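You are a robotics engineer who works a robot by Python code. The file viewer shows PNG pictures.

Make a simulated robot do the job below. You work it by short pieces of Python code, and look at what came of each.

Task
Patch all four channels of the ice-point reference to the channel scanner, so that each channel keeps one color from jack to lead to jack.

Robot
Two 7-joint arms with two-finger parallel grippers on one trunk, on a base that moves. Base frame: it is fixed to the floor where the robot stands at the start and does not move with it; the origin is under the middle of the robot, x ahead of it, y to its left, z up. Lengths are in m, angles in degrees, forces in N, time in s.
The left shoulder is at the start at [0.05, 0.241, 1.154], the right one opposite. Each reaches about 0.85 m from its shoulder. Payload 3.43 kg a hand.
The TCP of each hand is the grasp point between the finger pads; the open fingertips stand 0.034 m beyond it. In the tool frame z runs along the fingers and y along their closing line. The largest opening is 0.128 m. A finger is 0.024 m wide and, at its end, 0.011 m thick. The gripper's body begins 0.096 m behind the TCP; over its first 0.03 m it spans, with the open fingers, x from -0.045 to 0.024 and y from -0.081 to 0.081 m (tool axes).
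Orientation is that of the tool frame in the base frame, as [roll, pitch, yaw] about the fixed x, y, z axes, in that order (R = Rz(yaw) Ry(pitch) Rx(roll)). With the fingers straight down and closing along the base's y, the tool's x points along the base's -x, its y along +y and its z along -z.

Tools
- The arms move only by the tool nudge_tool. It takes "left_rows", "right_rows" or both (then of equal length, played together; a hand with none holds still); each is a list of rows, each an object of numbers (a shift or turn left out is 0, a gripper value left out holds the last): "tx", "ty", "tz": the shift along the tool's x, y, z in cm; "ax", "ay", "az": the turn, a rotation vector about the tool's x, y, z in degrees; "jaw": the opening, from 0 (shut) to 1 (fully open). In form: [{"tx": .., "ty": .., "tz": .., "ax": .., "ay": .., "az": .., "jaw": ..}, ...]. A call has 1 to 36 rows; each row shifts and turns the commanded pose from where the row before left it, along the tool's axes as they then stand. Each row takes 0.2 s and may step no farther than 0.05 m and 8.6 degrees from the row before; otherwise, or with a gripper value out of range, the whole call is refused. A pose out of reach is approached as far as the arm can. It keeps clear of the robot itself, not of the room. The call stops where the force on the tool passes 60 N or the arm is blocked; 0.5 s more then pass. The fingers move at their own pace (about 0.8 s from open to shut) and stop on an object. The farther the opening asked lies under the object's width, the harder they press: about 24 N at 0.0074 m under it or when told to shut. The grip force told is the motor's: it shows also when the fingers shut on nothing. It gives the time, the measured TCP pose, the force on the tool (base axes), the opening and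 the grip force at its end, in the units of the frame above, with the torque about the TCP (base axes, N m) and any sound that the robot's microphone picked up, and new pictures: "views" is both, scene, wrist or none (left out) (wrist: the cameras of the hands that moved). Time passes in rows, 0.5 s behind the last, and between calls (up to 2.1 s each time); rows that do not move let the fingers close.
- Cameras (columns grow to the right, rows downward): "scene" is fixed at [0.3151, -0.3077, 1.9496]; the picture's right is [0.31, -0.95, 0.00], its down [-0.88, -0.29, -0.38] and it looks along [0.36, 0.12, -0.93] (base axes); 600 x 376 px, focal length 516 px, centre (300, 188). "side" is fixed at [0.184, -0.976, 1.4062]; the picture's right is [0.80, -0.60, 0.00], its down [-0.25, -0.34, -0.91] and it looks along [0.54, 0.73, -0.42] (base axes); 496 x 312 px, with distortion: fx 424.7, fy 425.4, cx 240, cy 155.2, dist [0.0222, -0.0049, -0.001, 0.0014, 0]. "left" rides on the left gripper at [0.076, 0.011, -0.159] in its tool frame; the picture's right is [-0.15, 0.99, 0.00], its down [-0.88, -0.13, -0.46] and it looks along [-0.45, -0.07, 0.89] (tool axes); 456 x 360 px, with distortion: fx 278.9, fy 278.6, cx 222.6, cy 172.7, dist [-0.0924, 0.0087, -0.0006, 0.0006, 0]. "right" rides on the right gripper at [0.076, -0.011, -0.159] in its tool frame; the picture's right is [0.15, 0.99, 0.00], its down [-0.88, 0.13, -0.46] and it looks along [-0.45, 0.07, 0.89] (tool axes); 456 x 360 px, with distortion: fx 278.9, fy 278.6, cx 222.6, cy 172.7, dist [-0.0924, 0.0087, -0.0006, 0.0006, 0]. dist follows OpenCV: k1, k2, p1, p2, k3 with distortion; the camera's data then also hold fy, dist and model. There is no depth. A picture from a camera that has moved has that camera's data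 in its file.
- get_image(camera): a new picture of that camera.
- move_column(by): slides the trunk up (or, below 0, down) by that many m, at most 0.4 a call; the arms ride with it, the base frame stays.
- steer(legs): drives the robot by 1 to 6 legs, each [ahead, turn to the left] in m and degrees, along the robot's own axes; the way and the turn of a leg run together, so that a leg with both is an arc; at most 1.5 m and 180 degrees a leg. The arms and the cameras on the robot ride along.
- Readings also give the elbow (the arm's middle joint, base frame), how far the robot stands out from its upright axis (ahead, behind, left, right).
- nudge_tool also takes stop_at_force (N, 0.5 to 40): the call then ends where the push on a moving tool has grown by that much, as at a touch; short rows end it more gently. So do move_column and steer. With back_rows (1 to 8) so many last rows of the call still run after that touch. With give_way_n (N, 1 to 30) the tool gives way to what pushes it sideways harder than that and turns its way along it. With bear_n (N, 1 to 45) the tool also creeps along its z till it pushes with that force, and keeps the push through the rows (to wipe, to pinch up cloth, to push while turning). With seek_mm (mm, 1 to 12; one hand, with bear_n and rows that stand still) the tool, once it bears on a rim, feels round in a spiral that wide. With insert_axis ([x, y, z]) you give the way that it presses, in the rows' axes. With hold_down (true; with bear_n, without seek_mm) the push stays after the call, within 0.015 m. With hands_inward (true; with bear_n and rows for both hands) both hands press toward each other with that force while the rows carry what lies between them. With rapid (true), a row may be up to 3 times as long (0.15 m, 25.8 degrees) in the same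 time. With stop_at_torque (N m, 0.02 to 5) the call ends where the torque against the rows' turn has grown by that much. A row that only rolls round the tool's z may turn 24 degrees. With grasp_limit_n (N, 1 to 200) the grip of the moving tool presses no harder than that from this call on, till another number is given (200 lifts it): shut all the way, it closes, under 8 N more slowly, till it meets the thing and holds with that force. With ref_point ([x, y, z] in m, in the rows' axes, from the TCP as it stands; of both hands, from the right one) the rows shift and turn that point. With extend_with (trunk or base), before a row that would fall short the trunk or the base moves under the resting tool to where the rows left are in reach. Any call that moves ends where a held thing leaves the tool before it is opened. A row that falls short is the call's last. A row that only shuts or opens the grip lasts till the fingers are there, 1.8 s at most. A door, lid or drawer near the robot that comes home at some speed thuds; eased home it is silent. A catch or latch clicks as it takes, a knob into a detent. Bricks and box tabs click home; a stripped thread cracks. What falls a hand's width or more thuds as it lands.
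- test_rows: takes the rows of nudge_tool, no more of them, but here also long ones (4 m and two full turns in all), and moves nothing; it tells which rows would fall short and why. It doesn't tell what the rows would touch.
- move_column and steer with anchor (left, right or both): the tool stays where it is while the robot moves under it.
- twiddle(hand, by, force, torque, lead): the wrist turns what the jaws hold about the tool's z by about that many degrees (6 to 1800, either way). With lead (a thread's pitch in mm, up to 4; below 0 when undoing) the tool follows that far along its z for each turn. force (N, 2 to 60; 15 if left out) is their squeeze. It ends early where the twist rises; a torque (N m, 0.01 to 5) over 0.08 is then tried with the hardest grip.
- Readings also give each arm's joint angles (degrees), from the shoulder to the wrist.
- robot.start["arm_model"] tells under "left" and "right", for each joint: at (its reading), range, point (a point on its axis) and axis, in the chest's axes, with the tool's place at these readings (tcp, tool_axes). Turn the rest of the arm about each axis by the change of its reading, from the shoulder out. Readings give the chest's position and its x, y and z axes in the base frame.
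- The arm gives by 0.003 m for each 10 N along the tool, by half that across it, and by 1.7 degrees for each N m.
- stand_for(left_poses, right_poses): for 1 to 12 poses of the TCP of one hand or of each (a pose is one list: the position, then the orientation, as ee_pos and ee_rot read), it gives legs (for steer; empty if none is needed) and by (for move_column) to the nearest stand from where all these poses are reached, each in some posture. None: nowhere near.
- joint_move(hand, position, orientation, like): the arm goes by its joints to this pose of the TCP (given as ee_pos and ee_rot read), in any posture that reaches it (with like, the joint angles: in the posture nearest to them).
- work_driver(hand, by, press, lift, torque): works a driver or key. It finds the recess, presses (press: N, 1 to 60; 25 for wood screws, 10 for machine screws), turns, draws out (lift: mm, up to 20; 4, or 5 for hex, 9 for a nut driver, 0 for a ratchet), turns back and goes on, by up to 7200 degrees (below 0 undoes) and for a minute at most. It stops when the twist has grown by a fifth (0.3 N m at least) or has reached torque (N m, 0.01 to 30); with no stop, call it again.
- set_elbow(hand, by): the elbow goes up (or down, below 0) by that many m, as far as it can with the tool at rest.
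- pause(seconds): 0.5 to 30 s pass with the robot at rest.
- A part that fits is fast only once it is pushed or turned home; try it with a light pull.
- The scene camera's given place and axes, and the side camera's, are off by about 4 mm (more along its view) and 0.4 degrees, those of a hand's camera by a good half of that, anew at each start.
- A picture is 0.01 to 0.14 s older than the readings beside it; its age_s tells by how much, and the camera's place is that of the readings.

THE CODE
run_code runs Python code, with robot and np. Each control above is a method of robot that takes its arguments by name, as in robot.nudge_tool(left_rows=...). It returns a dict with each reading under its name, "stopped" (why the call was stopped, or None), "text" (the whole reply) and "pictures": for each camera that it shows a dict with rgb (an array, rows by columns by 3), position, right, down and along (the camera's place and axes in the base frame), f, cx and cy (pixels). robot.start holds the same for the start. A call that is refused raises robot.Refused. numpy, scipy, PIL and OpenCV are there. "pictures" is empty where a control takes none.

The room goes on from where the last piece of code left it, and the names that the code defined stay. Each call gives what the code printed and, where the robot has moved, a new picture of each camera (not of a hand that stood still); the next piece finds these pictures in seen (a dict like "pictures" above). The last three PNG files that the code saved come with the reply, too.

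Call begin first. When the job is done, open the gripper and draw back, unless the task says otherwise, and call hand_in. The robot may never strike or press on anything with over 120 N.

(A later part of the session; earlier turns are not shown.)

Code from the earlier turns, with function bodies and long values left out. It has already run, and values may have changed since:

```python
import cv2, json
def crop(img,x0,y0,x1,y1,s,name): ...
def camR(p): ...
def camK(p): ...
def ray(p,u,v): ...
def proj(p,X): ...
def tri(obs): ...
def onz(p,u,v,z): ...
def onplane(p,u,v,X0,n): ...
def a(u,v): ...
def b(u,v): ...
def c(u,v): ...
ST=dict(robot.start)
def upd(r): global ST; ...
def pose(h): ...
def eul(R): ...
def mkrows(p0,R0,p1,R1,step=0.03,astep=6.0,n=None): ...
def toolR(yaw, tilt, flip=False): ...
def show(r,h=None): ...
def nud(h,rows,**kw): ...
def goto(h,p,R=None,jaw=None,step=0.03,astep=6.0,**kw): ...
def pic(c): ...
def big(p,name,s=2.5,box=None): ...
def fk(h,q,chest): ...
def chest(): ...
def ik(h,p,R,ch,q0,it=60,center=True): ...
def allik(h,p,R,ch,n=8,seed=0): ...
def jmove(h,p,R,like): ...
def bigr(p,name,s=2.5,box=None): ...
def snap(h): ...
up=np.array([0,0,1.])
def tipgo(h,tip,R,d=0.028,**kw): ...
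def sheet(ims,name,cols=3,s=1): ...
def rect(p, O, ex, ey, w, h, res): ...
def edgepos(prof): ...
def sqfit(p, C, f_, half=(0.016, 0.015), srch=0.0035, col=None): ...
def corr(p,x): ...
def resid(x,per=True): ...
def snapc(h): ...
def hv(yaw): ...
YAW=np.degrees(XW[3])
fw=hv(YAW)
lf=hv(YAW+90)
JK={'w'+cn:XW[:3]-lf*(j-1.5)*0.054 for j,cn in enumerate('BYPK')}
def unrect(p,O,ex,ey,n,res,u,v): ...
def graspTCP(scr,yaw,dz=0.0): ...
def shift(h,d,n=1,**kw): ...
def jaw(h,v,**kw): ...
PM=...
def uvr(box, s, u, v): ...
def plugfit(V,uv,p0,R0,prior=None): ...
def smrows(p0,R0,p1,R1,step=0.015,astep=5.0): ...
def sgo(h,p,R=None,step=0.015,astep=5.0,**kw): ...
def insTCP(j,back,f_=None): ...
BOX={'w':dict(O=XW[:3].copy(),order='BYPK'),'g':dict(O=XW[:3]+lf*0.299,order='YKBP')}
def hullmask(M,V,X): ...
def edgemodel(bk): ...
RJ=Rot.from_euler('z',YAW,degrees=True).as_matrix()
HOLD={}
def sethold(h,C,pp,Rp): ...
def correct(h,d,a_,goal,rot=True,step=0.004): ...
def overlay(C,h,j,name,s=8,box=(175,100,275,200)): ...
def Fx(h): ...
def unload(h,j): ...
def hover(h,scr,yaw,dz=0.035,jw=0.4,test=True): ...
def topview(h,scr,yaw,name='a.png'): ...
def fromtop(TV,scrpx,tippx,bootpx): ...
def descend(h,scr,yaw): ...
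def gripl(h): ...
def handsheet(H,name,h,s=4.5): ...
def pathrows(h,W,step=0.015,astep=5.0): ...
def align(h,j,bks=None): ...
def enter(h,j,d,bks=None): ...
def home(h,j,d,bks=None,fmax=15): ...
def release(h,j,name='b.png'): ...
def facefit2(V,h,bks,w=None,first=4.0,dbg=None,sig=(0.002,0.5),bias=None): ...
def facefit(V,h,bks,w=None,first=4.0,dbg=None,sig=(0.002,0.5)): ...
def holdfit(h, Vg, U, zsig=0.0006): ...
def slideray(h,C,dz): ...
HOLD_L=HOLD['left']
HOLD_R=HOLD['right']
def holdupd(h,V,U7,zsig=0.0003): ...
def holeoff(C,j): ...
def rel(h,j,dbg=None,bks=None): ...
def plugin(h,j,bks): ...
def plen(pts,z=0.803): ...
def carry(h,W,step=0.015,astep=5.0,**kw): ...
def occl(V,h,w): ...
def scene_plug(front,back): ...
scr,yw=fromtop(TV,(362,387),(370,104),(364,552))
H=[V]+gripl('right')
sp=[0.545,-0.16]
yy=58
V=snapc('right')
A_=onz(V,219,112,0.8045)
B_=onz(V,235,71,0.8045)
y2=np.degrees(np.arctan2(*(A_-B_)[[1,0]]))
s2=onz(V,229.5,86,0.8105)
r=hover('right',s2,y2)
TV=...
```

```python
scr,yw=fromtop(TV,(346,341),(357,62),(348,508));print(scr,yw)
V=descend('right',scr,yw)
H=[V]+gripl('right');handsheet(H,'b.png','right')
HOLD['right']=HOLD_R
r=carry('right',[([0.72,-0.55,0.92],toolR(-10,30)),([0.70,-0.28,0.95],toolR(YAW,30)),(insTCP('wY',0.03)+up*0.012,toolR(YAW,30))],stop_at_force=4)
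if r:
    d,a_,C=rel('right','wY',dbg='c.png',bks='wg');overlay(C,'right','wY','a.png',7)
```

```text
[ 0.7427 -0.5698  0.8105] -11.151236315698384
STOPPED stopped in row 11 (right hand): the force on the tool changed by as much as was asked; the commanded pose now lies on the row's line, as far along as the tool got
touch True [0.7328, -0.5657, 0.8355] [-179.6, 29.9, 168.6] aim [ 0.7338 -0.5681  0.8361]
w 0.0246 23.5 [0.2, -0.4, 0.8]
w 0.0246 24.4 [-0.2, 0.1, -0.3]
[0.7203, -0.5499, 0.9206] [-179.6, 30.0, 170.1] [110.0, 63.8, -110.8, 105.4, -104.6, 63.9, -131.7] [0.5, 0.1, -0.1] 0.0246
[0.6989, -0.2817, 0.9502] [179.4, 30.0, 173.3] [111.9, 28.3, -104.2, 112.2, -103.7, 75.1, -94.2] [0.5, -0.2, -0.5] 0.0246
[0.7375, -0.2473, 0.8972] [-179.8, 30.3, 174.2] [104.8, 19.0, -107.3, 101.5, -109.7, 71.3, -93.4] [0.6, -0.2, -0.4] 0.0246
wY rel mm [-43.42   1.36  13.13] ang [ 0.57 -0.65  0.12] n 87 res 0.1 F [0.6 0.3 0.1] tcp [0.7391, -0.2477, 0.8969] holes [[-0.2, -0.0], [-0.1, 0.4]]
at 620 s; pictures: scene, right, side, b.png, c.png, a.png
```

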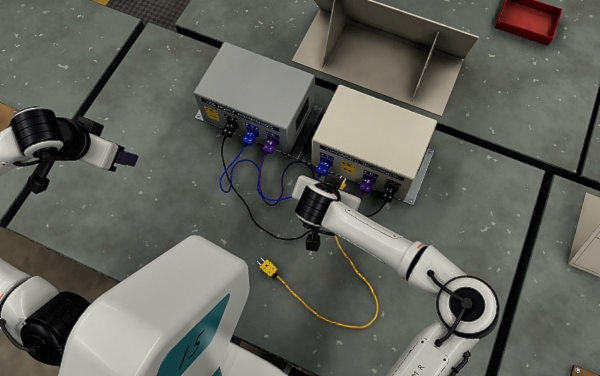

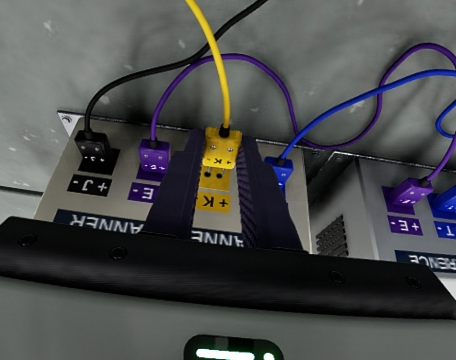

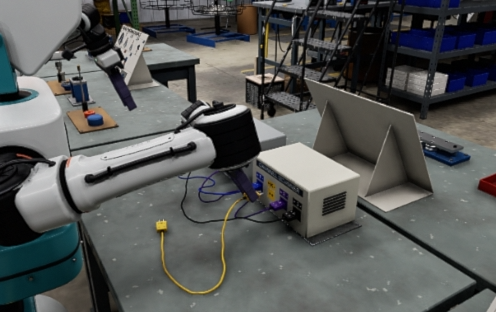

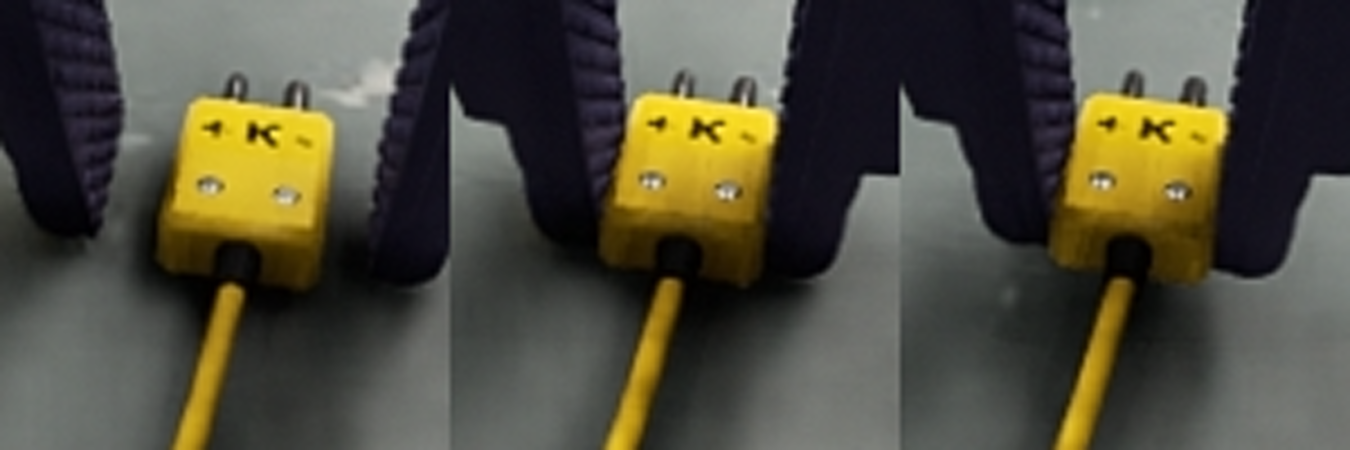

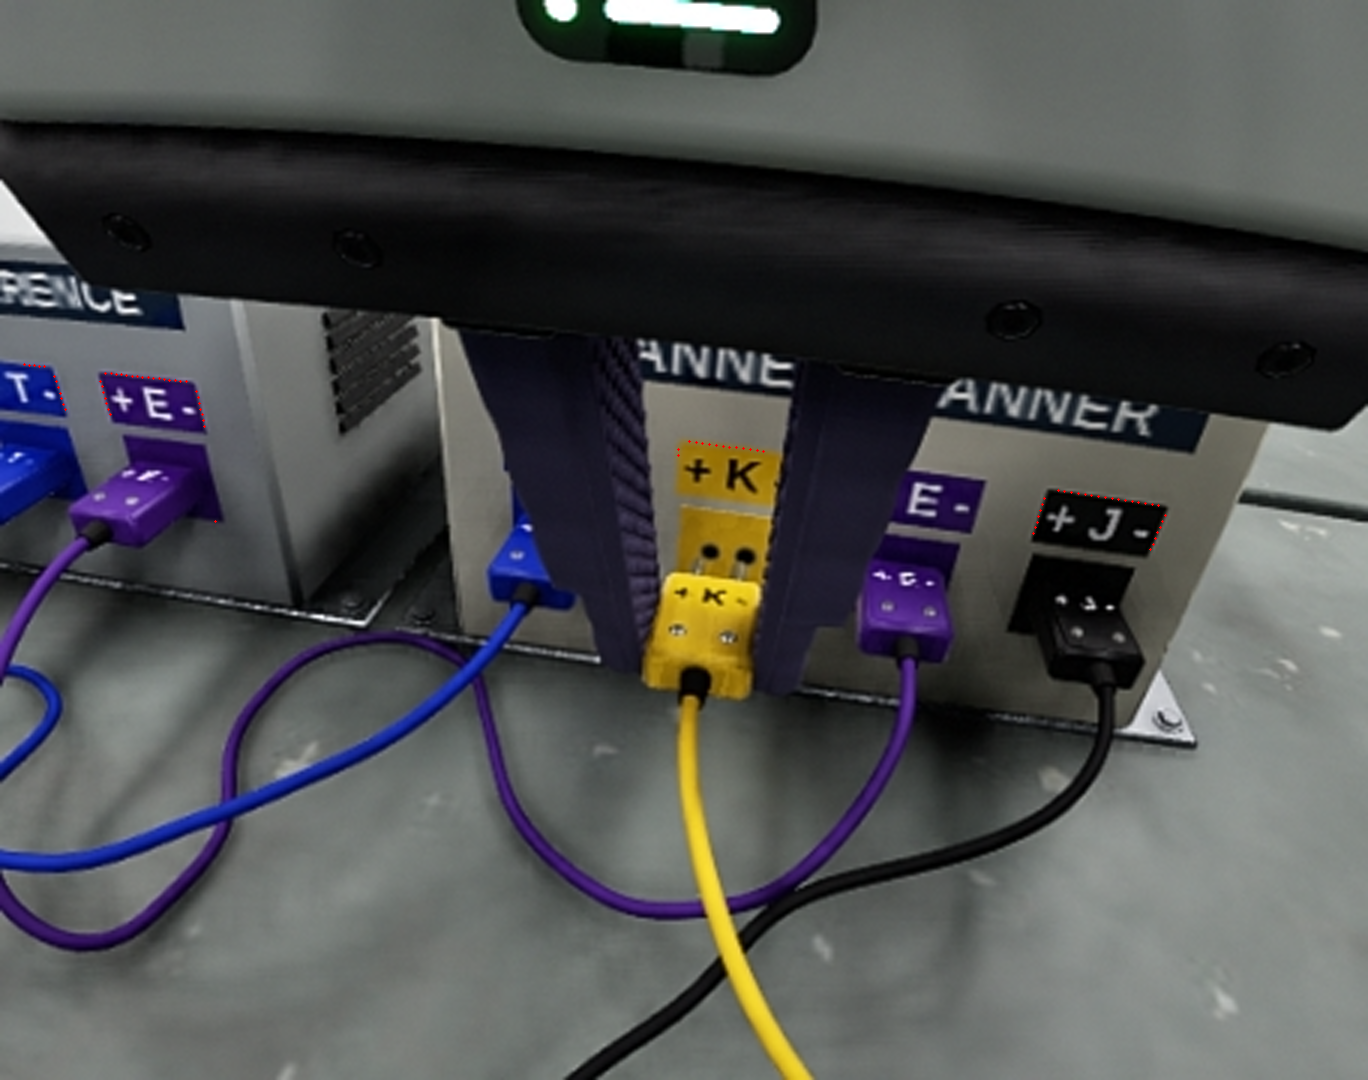

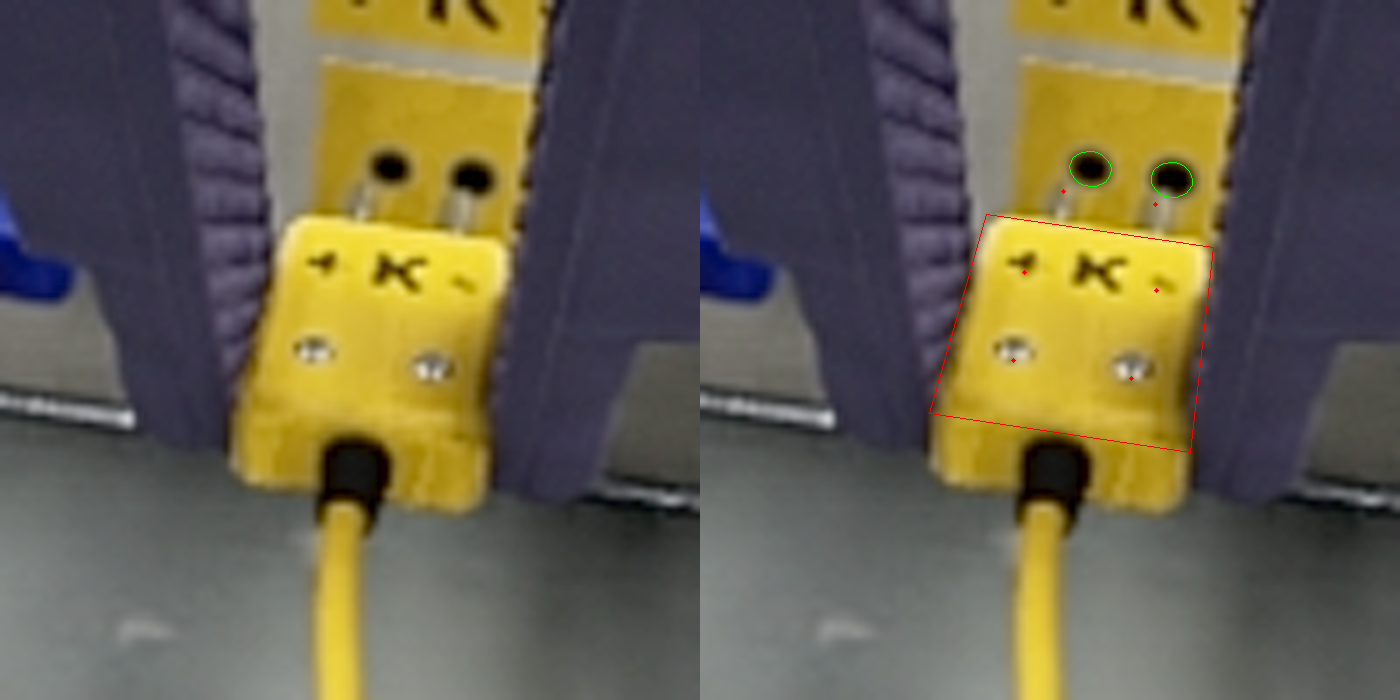

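```python
holdupd('right',C,dict(sl=(314,350),sr=(432,368),plus=(323,263),minus=(461,283),tl=(365,182),tr=(460,195)))
slideray('right',C,0.0004)
d,a_,C=plugin('right','wY','wg')
```

```text
hold off mm [ 1.5  -0.1   0.15] ang [-0.01 -0.28 -0.38] rms 0.22803894130385263
wY rel mm [-42.91   1.63  13.76] ang [ 0.53 -0.87 -0.34] n 97 res 0.09 F [ 0.2  0.4 -0.2] tcp [0.7389, -0.2475, 0.8968] holes [[-0.3, 0.1], [-0.0, 0.2]]
wY rel mm [-22.59  -0.31   0.16] ang [ 0.41 -0.49  0.11] n 82 res 0.09 F [ 0.1 -0.3 -0.5] tcp [0.7585, -0.2514, 0.883] holes [[-0.1, 0.3], [-0.0, 0.3]]
wY rel mm [-20.82   0.6    1.29] ang [ 0.36 -0.36  0.  ] n 100 res 0.09 F [-0.  -0.6 -0.4] tcp [0.7599, -0.2499, 0.8834] holes [[-0.2, 0.5], [-0.2, 1.1]]
wY rel mm [-21.3   -0.08  -0.35] ang [ 0.4  -0.48  0.06] n 86 res 0.09 F [-1.   0.3  0. ] tcp [0.7589, -0.2503, 0.8836] holes [[-0.4, 0.2], [-0.3, 0.4]]
STOPPED stopped in row 12 (right hand): the force on the tool changed by as much as was asked; the commanded pose now lies on the row's line, as far along as the tool got
wY rel mm [-10.99   0.13   0.56] ang [ 0.42 -0.48  0.09] n 79 res 0.07 F [-0.1  0.3 -0.2] tcp [0.7702, -0.2517, 0.8844] 
wY rel mm [-9.04  0.09  0.57] ang [ 0.45 -0.2   0.18] n 78 res 0.07 F [-2.6  0.3 -0.5] tcp [0.7721, -0.2527, 0.8843] 
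wY rel mm [-7.89  0.    0.58] ang [ 0.47 -0.01  0.06] n 81 res 0.08 F [-4.   0.3  0.7] tcp [0.7733, -0.2513, 0.8841] 
wY rel mm [-7.    0.02  0.57] ang [0.55 0.19 0.14] n 85 res 0.07 F [-6.4  0.9  0.4] tcp [0.7747, -0.253, 0.8844] 
wY rel mm [-5.88  0.1   0.6 ] ang [0.48 0.16 0.07] n 78 res 0.08 F [-8.4 -1.   1.8] tcp [0.775, -0.2515, 0.8841] 
wY rel mm [-5.3   0.16  0.55] ang [ 0.36  0.17 -0.15] n 75 res 0.07 F [-12.   -3.6   3.4] tcp [0.776, -0.2522, 0.8836] 
wY rel mm [-2.75  0.14  0.54] ang [ 0.42  0.23 -0.07] n 78 res 0.09 F [-9.4 -1.5  1.2] tcp [0.7791, -0.2522, 0.8846] 
wY rel mm [-0.96  0.17  0.54] ang [ 0.41  0.14 -0.11] n 77 res 0.09 F [-10.9  -1.3   1.5] tcp [0.7811, -0.2527, 0.8846] 
wY rel mm [-0.97  0.17  0.53] ang [ 0.45  0.21 -0.09] n 77 res 0.09 F [-14.2  -1.7   3.4] tcp [0.7811, -0.2527, 0.8846] 
wY rel mm [-0.96  0.2   0.35] ang [ 0.37  0.6  -0.1 ] n 73 res 0.08 F [-18.3  -1.5   3.9] tcp [0.7813, -0.2527, 0.8846] 
wY rel mm [-1.17  0.28  0.41] ang [ 0.39  0.34 -0.04] n 55 res 0.1 F [-16.8  -2.2   3.5] tcp [0.7813, -0.2526, 0.8844] 
wY rel mm [-1.06  0.22  0.31] ang [ 0.44  0.03 -0.02] n 55 res 0.1 F [-10.2  -1.1   2.5] tcp [0.7811, -0.2527, 0.8842] 
wY rel mm [-1.05  0.21  0.27] ang [ 0.54 -0.25  0.05] n 56 res 0.08 F [-6.3  0.8  2.1] tcp [0.781, -0.2528, 0.8841] 
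wY rel mm [-0.99  0.21  0.27] ang [ 0.54 -0.29  0.03] n 56 res 0.08 F [-3.1  0.9  0.7] tcp [0.7805, -0.2522, 0.8844] 
wY rel mm [-1.33  0.26  0.31] ang [ 0.52 -0.27  0.11] n 65 res 0.08 F [ 0.5  0.3 -0.4] tcp [0.7804, -0.2522, 0.8843] 
wY rel mm [-1.09  0.19  0.23] ang [ 0.26 -0.6   0.09] n 57 res 0.08 F [ 1.7  0.7 -1.4] tcp [0.7803, -0.252, 0.8842] 
None [0.7597, -0.25, 0.935] [0.0, 0.2, -0.3]
at 653 s; pictures: scene, right, side, a.png, b.png
```

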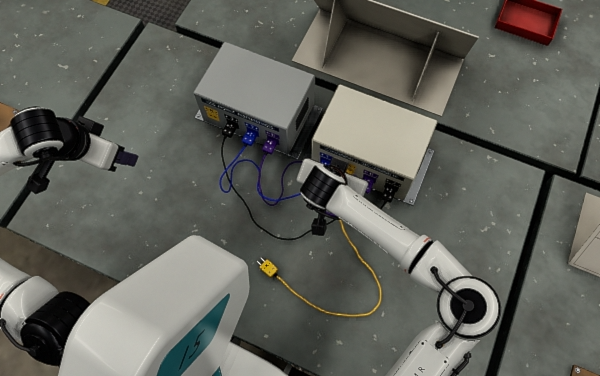

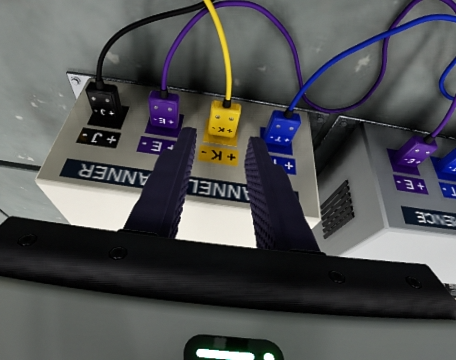

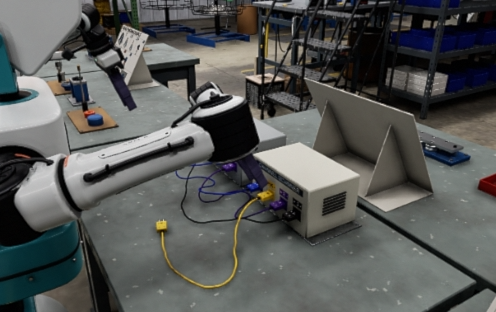

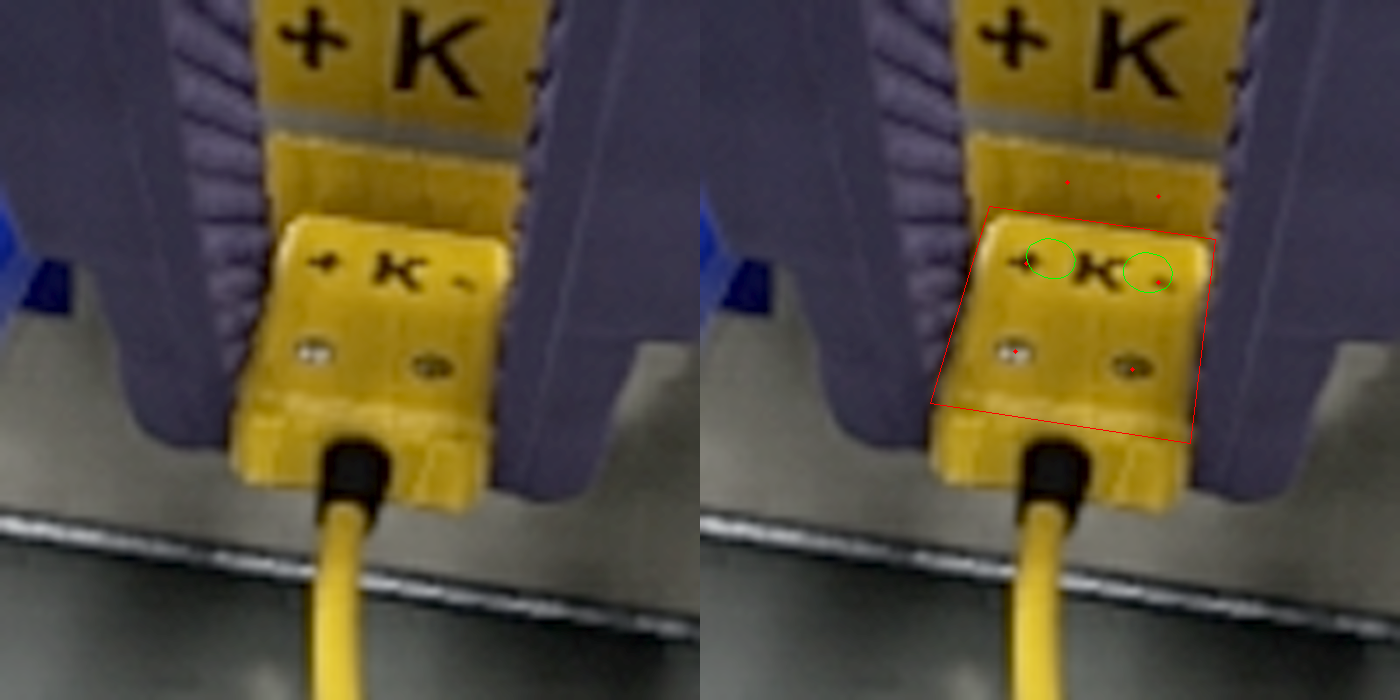

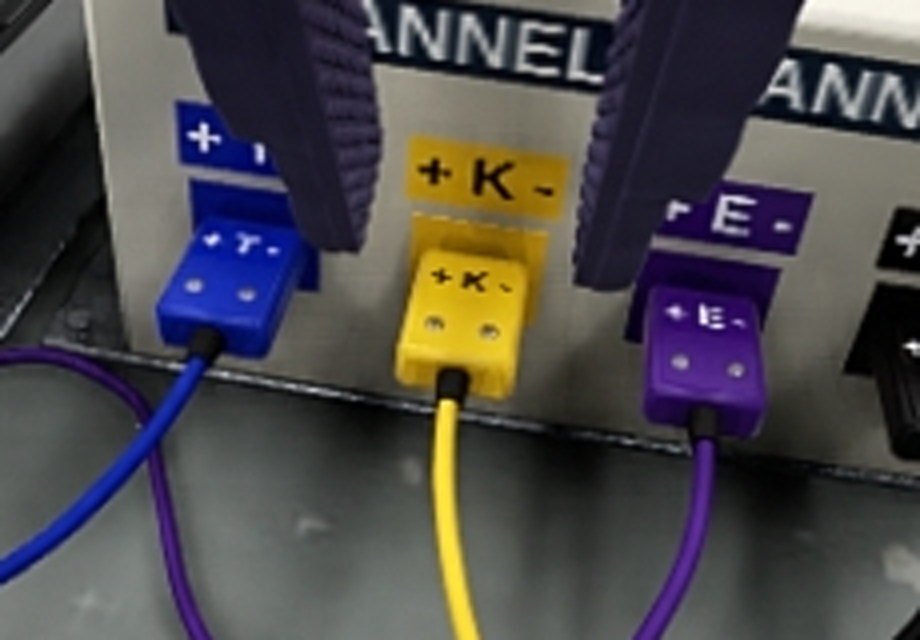

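```python
r=goto('right',[0.70,-0.28,1.02]);r=goto('right',[0.62,-0.60,1.05],toolR(-15,20));show(r,'right')
r=goto('left',[0.60,0.02,0.99],toolR(30,25),jaw=0.4)
r=goto('left',[0.55,-0.14,0.94],toolR(58,30))
r=hover('left',sp,yy)
if r: show(r,'left');TV=topview('left',sp,yy)
```

```text
time 657.4; stopped None; 
right pos [0.6182, -0.5993, 1.05] rot [179.9, 19.9, 164.9] F [-0.1, 0.7, 0.0] M [0.03, 0.03, -0.04] w 0.0372 0.0 
   q [124.4, 73.6, -98.8, 105.3, -86.7, 95.2, -141.4] elb [0.2819, -0.6847, 1.1619]
   EXTRA: ["right joints allow a turn about the tool's z of: [310.0, -30.0]"]
time 662.0; stopped None; 
left pos [0.5414, -0.1672, 0.8702] rot [-179.9, 29.9, -122.2] F [0.0, -0.2, -0.7] M [-0.03, 0.01, 0.0] w 0.0513 0.1 
   q [116.3, -11.2, -113.5, 104.3, -73.8, 87.4, -9.4] elb [0.5553, -0.0201, 1.2291]
   EXTRA: ["left joints allow a turn about the tool's z of: [160.0, -70.0]"]
at 662 s; pictures: scene, right, left, side, a.png
```

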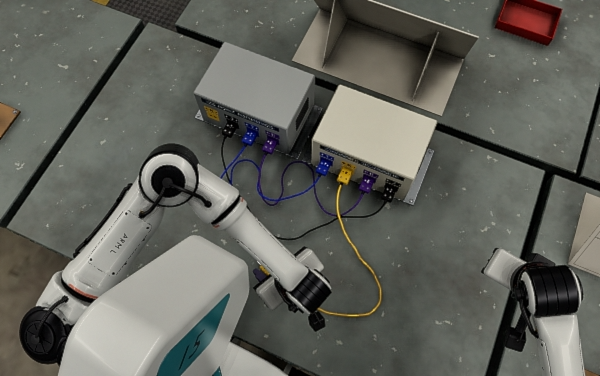

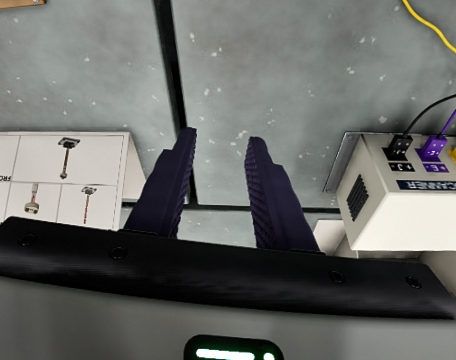

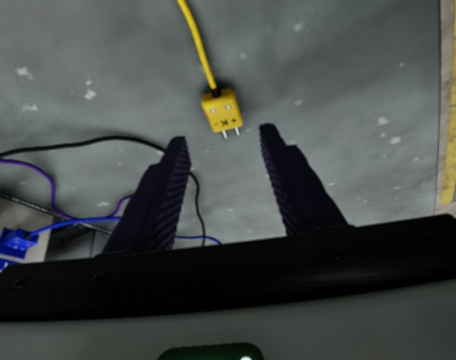

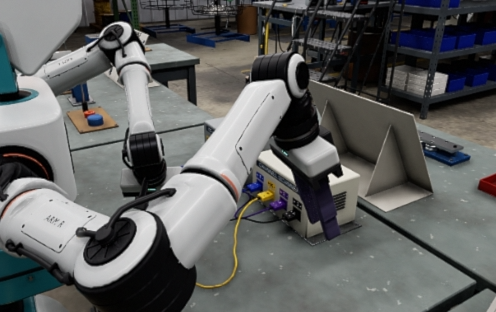

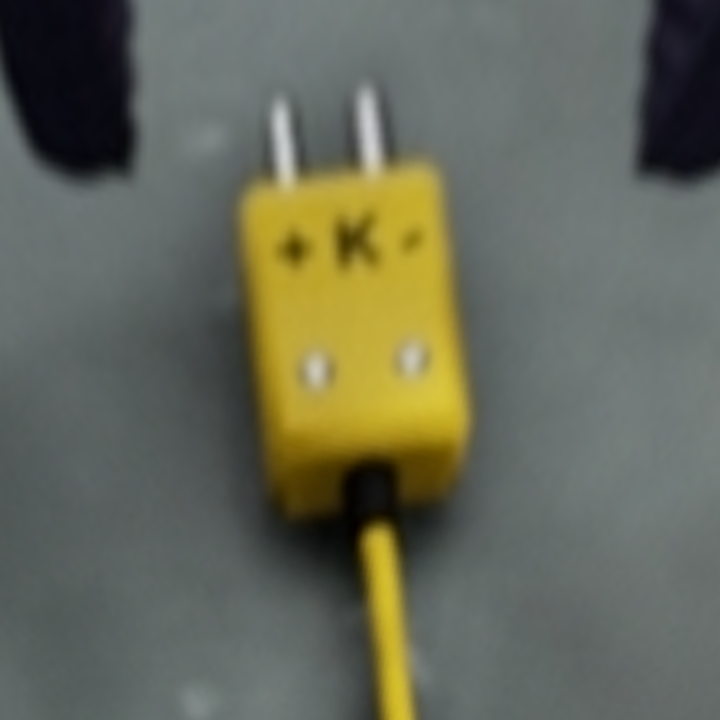

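```python
scr,yw=fromtop(TV,(363,364),(322,90),(374,522));print(scr,yw)
V=descend('left',scr,yw)
H=[V]+gripl('left');handsheet(H,'b.png','left')
HOLD['left']=HOLD_L
r=carry('left',[([0.545,-0.13,0.93],toolR(65,30)),([0.58,0.02,0.97],toolR(55,30)),([0.69,0.10,0.97],toolR(20,30)),(insTCP('gY',0.04)+up*0.05,toolR(YAW,30)),(insTCP('gY',0.03)+up*0.012,toolR(YAW,30))],stop_at_force=4)
if r:
    d,a_,C=rel('left','gY',dbg='c.png');overlay(C,'left','gY','a.png',7)
```

```text
[ 0.5451 -0.1607  0.8105] 64.86369191427497
STOPPED stopped in row 7 (left hand): the force on the tool changed by as much as was asked; the commanded pose now lies on the row's line, as far along as the tool got
touch True [0.5419, -0.1676, 0.8352] [-179.9, 29.8, -115.1] aim [ 0.5412 -0.1689  0.8361]
w 0.0246 23.8 [-0.2, 1.0, -0.3]
w 0.0246 24.2 [-0.2, -0.8, -0.6]
[0.5441, -0.1297, 0.9319] [179.8, 30.0, -115.1] [122.1, -1.9, -108.9, 108.5, -67.1, 93.4, -8.4] [-0.5, -0.7, -0.1] 0.0246
[0.5825, 0.0205, 0.9696] [179.9, 29.9, -125.1] [131.0, 30.4, -113.7, 131.2, -76.8, 94.7, -27.4] [0.2, -1.0, 0.4] 0.0246
[0.6895, 0.0997, 0.9695] [180.0, 30.2, -159.9] [131.7, 59.9, -121.2, 129.5, -101.1, 83.7, -86.1] [0.0, 0.6, -0.7] 0.0246
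[0.7656, 0.1046, 0.9354] [-179.9, 29.7, 173.8] [124.4, 64.3, -123.4, 115.8, -102.1, 63.3, -125.1] [-0.5, -0.7, -0.7] 0.0246
[0.7754, 0.1031, 0.8962] [180.0, 30.2, 173.8] [116.4, 63.5, -122.4, 114.3, -108.7, 59.3, -122.3] [1.0, -0.7, -1.2] 0.0246
gY rel mm [-42.67  -0.12  10.48] ang [ 0.29 -0.21 -0.65] n 93 res 0.09 F [-0.  -0.8  0. ] tcp [0.7752, 0.103, 0.8963] holes [[-0.0, -0.2], [-0.0, -0.1]]
at 697 s; pictures: scene, left, side, b.png, c.png, a.png
```

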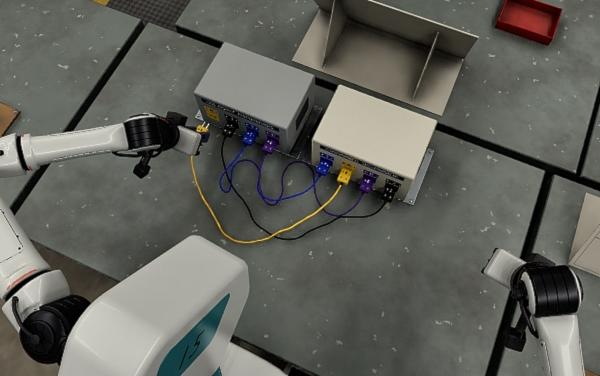

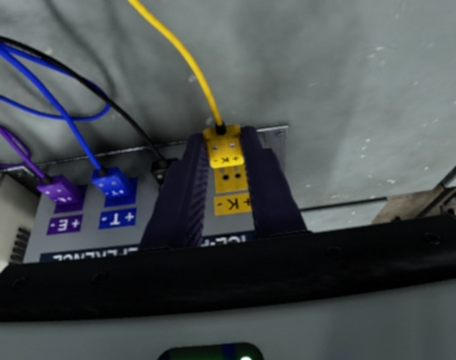

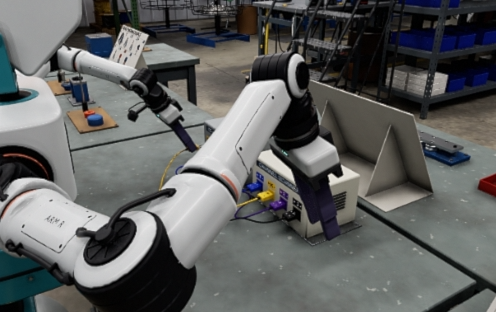

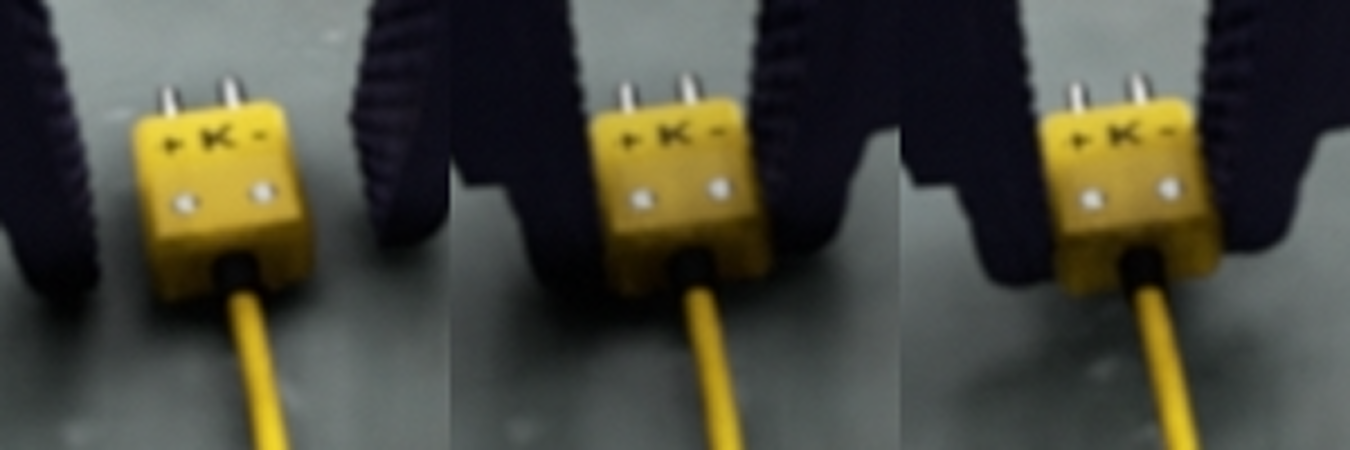

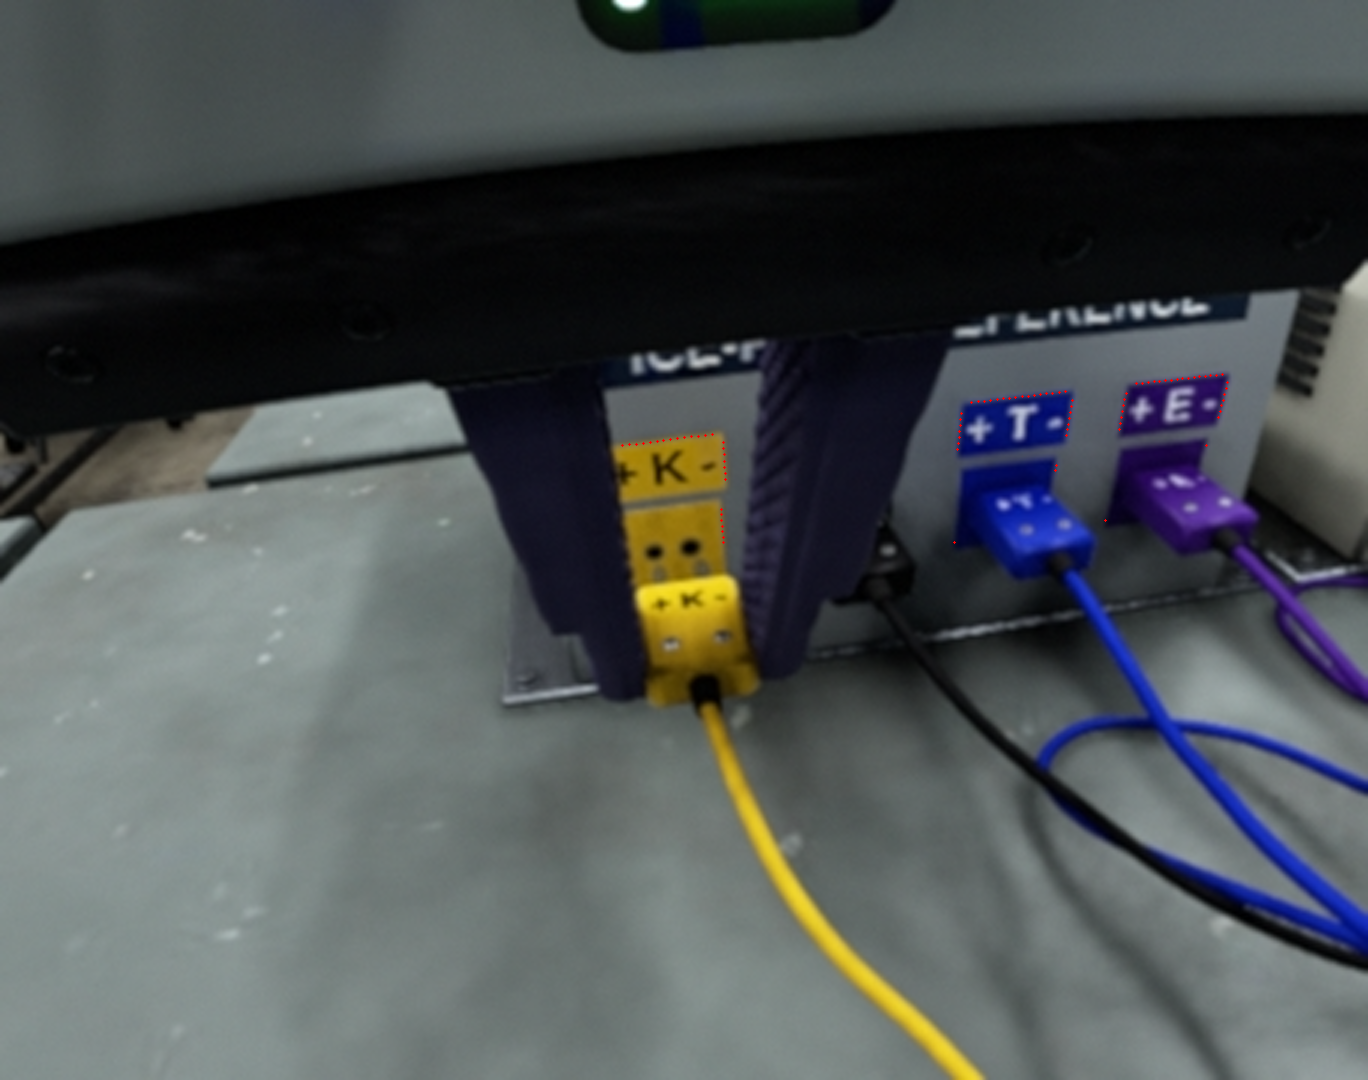

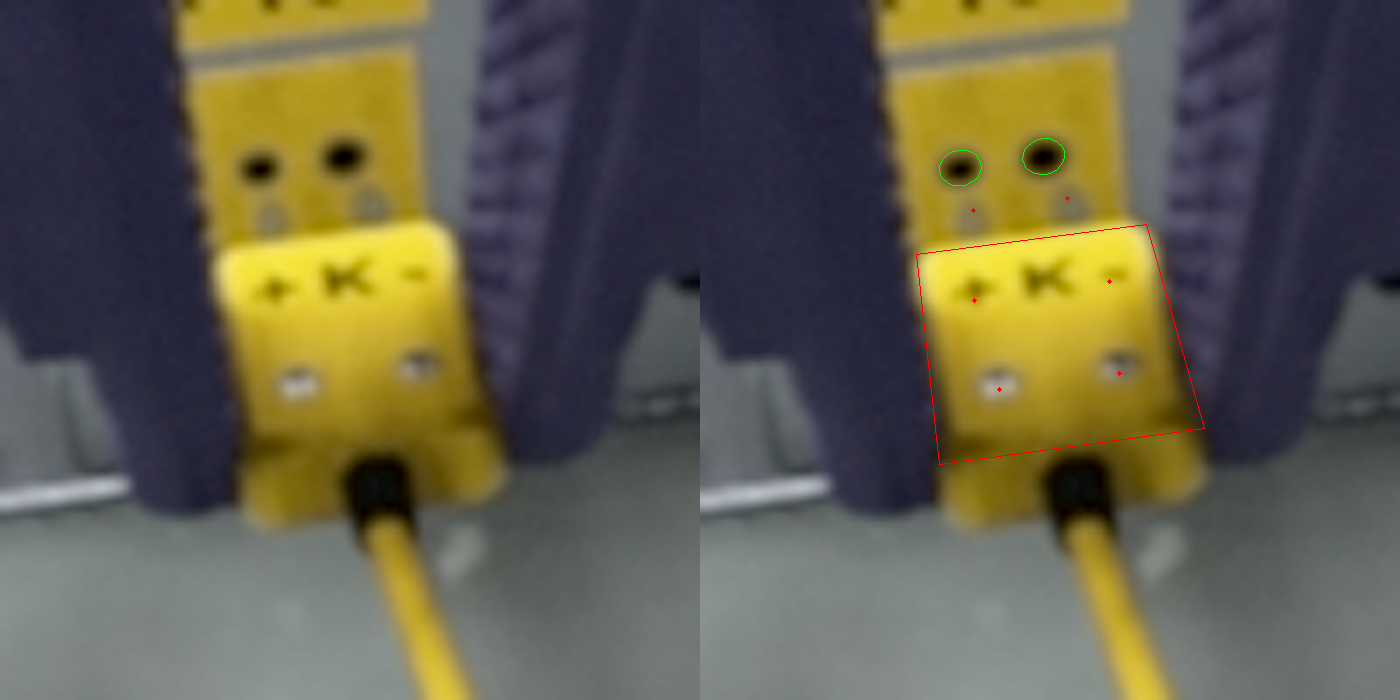

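```python
holdupd('left',C,dict(sl=(298,382),sr=(419,365),plus=(275,290),minus=(413,274),tl=(271,202),tr=(368,190)))
slideray('left',C,0.0006)
d,a_,C=plugin('left','gY','g')
```

```text
hold off mm [ 1.22 -0.18  0.16] ang [ 0.44 -0.37  0.01] rms 0.2324998682593723
gY rel mm [-42.12  -0.13  11.31] ang [ 0.71 -0.66 -0.66] n 93 res 0.07 F [ 0.  -0.2 -0.4] tcp [0.7753, 0.103, 0.8964] holes [[-0.0, -0.1], [-0.1, -0.1]]
gY rel mm [-22.34  -0.02   0.08] ang [ 0.31 -0.73 -0.03] n 102 res 0.07 F [ 0.5 -0.  -0.1] tcp [0.7958, 0.102, 0.883] holes [[0.1, -0.2], [-0.1, 0.2]]
gY rel mm [-19.98  -0.06   0.16] ang [ 0.28 -0.67 -0.04] n 114 res 0.08 F [-0.1  0.7  0.5] tcp [0.7971, 0.1026, 0.8831] holes [[-0.0, 0.4], [-0.1, 0.7]]
gY rel mm [-11.04  -0.45  -0.3 ] ang [ 0.31 -0.4   0.06] n 102 res 0.08 F [-3.3 -0.9 -1.2] tcp [0.8065, 0.0992, 0.8847] 
gY rel mm [-9.07 -0.47 -0.39] ang [ 0.04 -0.46 -0.15] n 97 res 0.07 F [-2.4 -0.1 -2.6] tcp [0.808, 0.1002, 0.8841] 
gY rel mm [-7.57 -0.56 -0.45] ang [ 0.05 -0.42 -0.14] n 100 res 0.07 F [-2.3  0.4 -2.2] tcp [0.81, 0.0995, 0.8849] 
gY rel mm [-6.78 -0.37 -0.27] ang [ 0.08 -0.13 -0.13] n 98 res 0.07 F [-5.  -0.6 -2.3] tcp [0.8105, 0.1009, 0.885] 
gY rel mm [-5.23 -0.59 -0.48] ang [ 0.09 -0.04 -0.09] n 97 res 0.09 F [-8.1  0.8 -1.2] tcp [0.8127, 0.0991, 0.8832] 
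gY rel mm [-4.48 -0.59 -0.5 ] ang [ 0.05 -0.06 -0.16] n 96 res 0.08 F [-11.   -0.7  -1.9] tcp [0.8118, 0.0995, 0.8841] 
gY rel mm [-3.89 -0.64 -0.53] ang [ 0.   0.3 -0.3] n 97 res 0.06 F [-11.8  -1.   -1.5] tcp [0.8124, 0.0995, 0.8843] 
gY rel mm [ 0.39 -0.51 -0.74] ang [-0.   -0.05 -0.33] n 98 res 0.09 F [-8.2 -0.3 -1.1] tcp [0.8167, 0.0995, 0.8845] 
gY rel mm [ 0.21 -0.46 -0.65] ang [ 0.05  0.09 -0.3 ] n 98 res 0.07 F [-11.8   0.3  -0.6] tcp [0.8167, 0.0995, 0.8846] 
gY rel mm [-0.05 -0.29 -0.47] ang [ 0.1   0.57 -0.36] n 99 res 0.07 F [-18.2   0.7  -0.7] tcp [0.817, 0.0995, 0.885] 
gY rel mm [ 0.1  -0.35 -0.51] ang [ 0.04  0.28 -0.37] n 97 res 0.07 F [-13.3  -0.5  -1.6] tcp [0.8169, 0.0996, 0.8848] 
gY rel mm [-0.25 -0.16 -0.39] ang [ 0.01  0.07 -0.33] n 98 res 0.09 F [-7.8 -1.3 -2.3] tcp [0.8168, 0.0996, 0.8846] 
gY rel mm [ 0.1  -0.34 -0.59] ang [ 0.03 -0.14 -0.37] n 96 res 0.08 F [-4.7 -0.1 -2.4] tcp [0.8167, 0.0996, 0.8845] 
gY rel mm [ 0.23 -0.41 -0.67] ang [ 0.05 -0.24 -0.37] n 98 res 0.07 F [-2.8  1.4 -3.1] tcp [0.8166, 0.0996, 0.8844] 
gY rel mm [ 0.21 -0.38 -0.65] ang [ 0.01 -0.39 -0.37] n 98 res 0.07 F [-0.6  0.2 -4.8] tcp [0.8166, 0.0996, 0.8843] 
gY rel mm [ 0.11 -0.33 -0.59] ang [ 0.01 -0.34 -0.36] n 98 res 0.09 F [-0.5 -0.5 -5. ] tcp [0.8166, 0.0996, 0.8843] 
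gY rel mm [-0.17 -0.24 -0.45] ang [ 0.08 -0.46 -0.21] n 100 res 0.07 F [ 2.1  1.2 -4.7] tcp [0.8165, 0.0996, 0.8842] 
None [0.7965, 0.1029, 0.9356] [0.0, 0.6, 0.2]
at 729 s; pictures: scene, left, side, a.png, b.png
```

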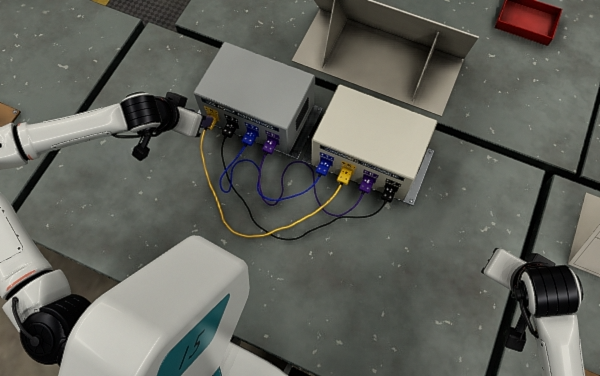

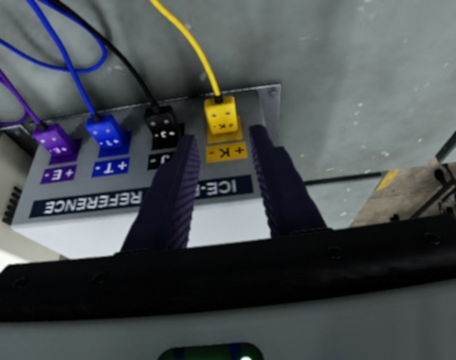

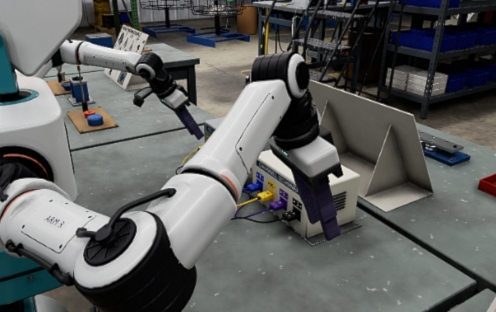

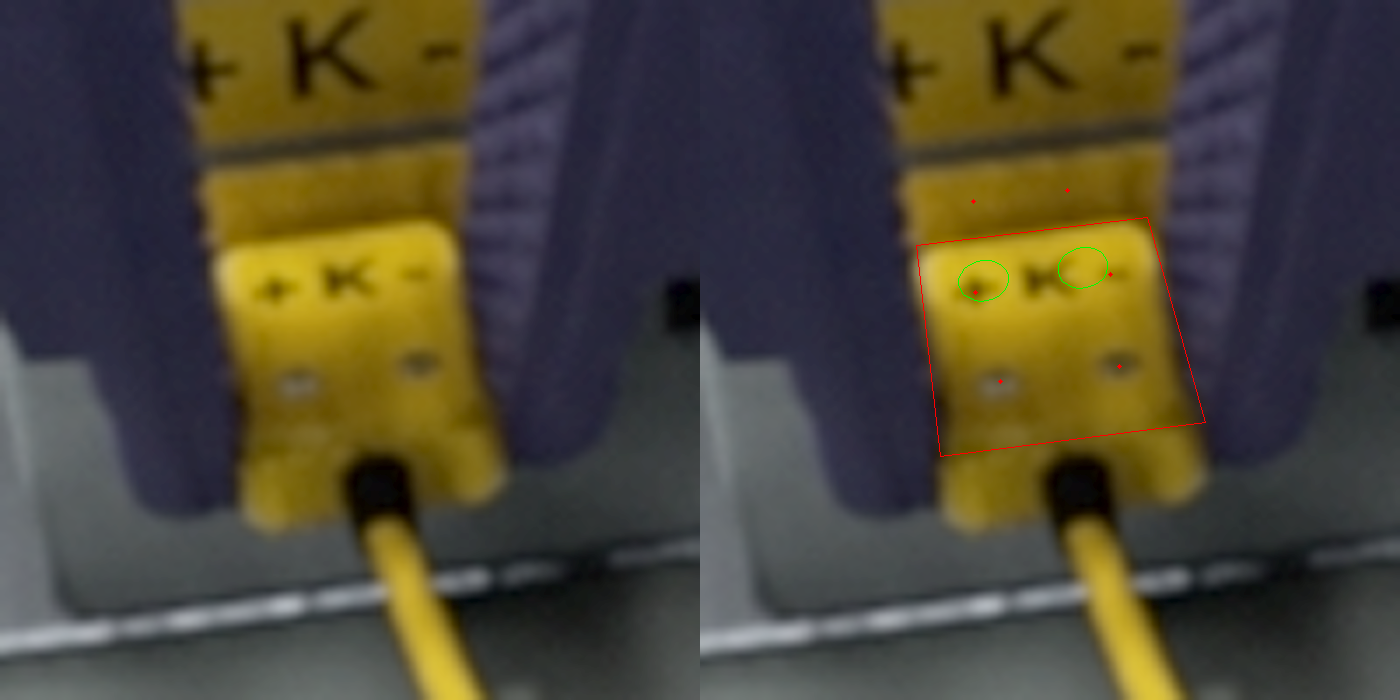

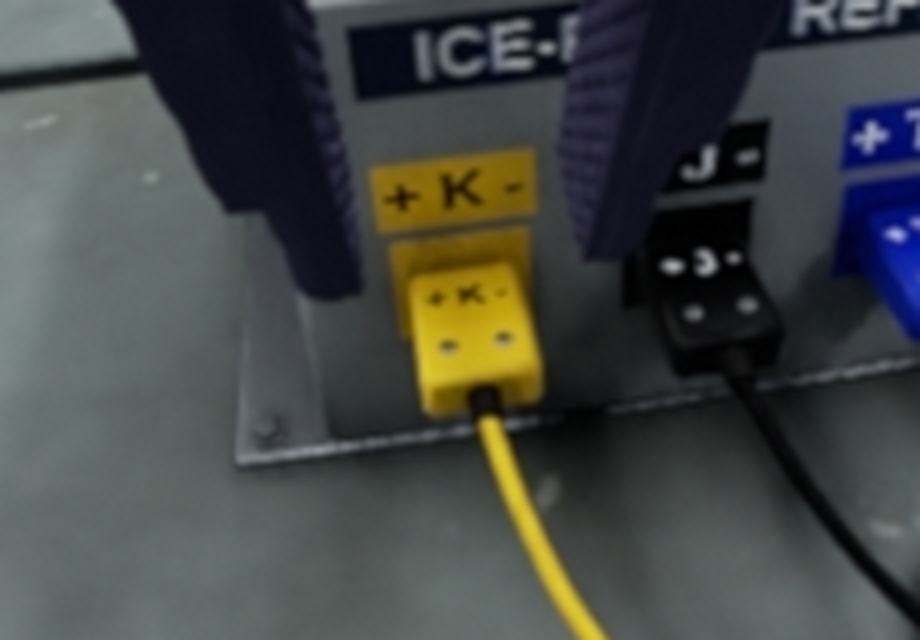

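```python
ims=[]
for h,bk,tl in (('left','g',10),('right','w',10)):
    p0,R0=pose(h)
    if h=='left': goto(h,p0-fw*0.03+up*0.05)
    r=goto(h,BOX[bk]['O']-fw*0.055+up*0.125,toolR(YAW,tl),jaw=1.0);print(r['stopped'],r[h+'_ee_pos'],r[h+'_ft_force'])
    V=snapc(h);C=facefit(V,h,bk,w=0.128);print(C['fit'][:2])
    O_=BOX[bk]['O']-fw*0.02+up*0.006;res=0.00018
    im=np.ascontiguousarray(rect(C,O_,-lf,fw,0.24,0.07,res));ny,nx=im.shape[:2]
    for cn in BOX[bk]['order']:
        for k in ('sl','sr'):
            X=JK[bk+cn]+RJ@np.array(PM[k])-O_;cv2.circle(im,(int(round((nx-1)/2-X@lf/res)),int(round((ny-1)/2-X@fw/res))),2,(255,0,0),-1)
    ims.append(im)
    if h=='left': goto(h,[0.58,0.18,1.06],toolR(YAW,20))
sheet(ims,'a.png',1)
```

```text
None [0.7913, 0.0213, 0.9782] [-1.0, 0.6, 0.3]
(93, 0.10379298114255454)
None [0.7563, -0.2775, 0.9782] [0.4, -0.6, -0.6]
(88, 0.11273517696537676)
at 737 s; pictures: scene, right, left, side, a.png
```

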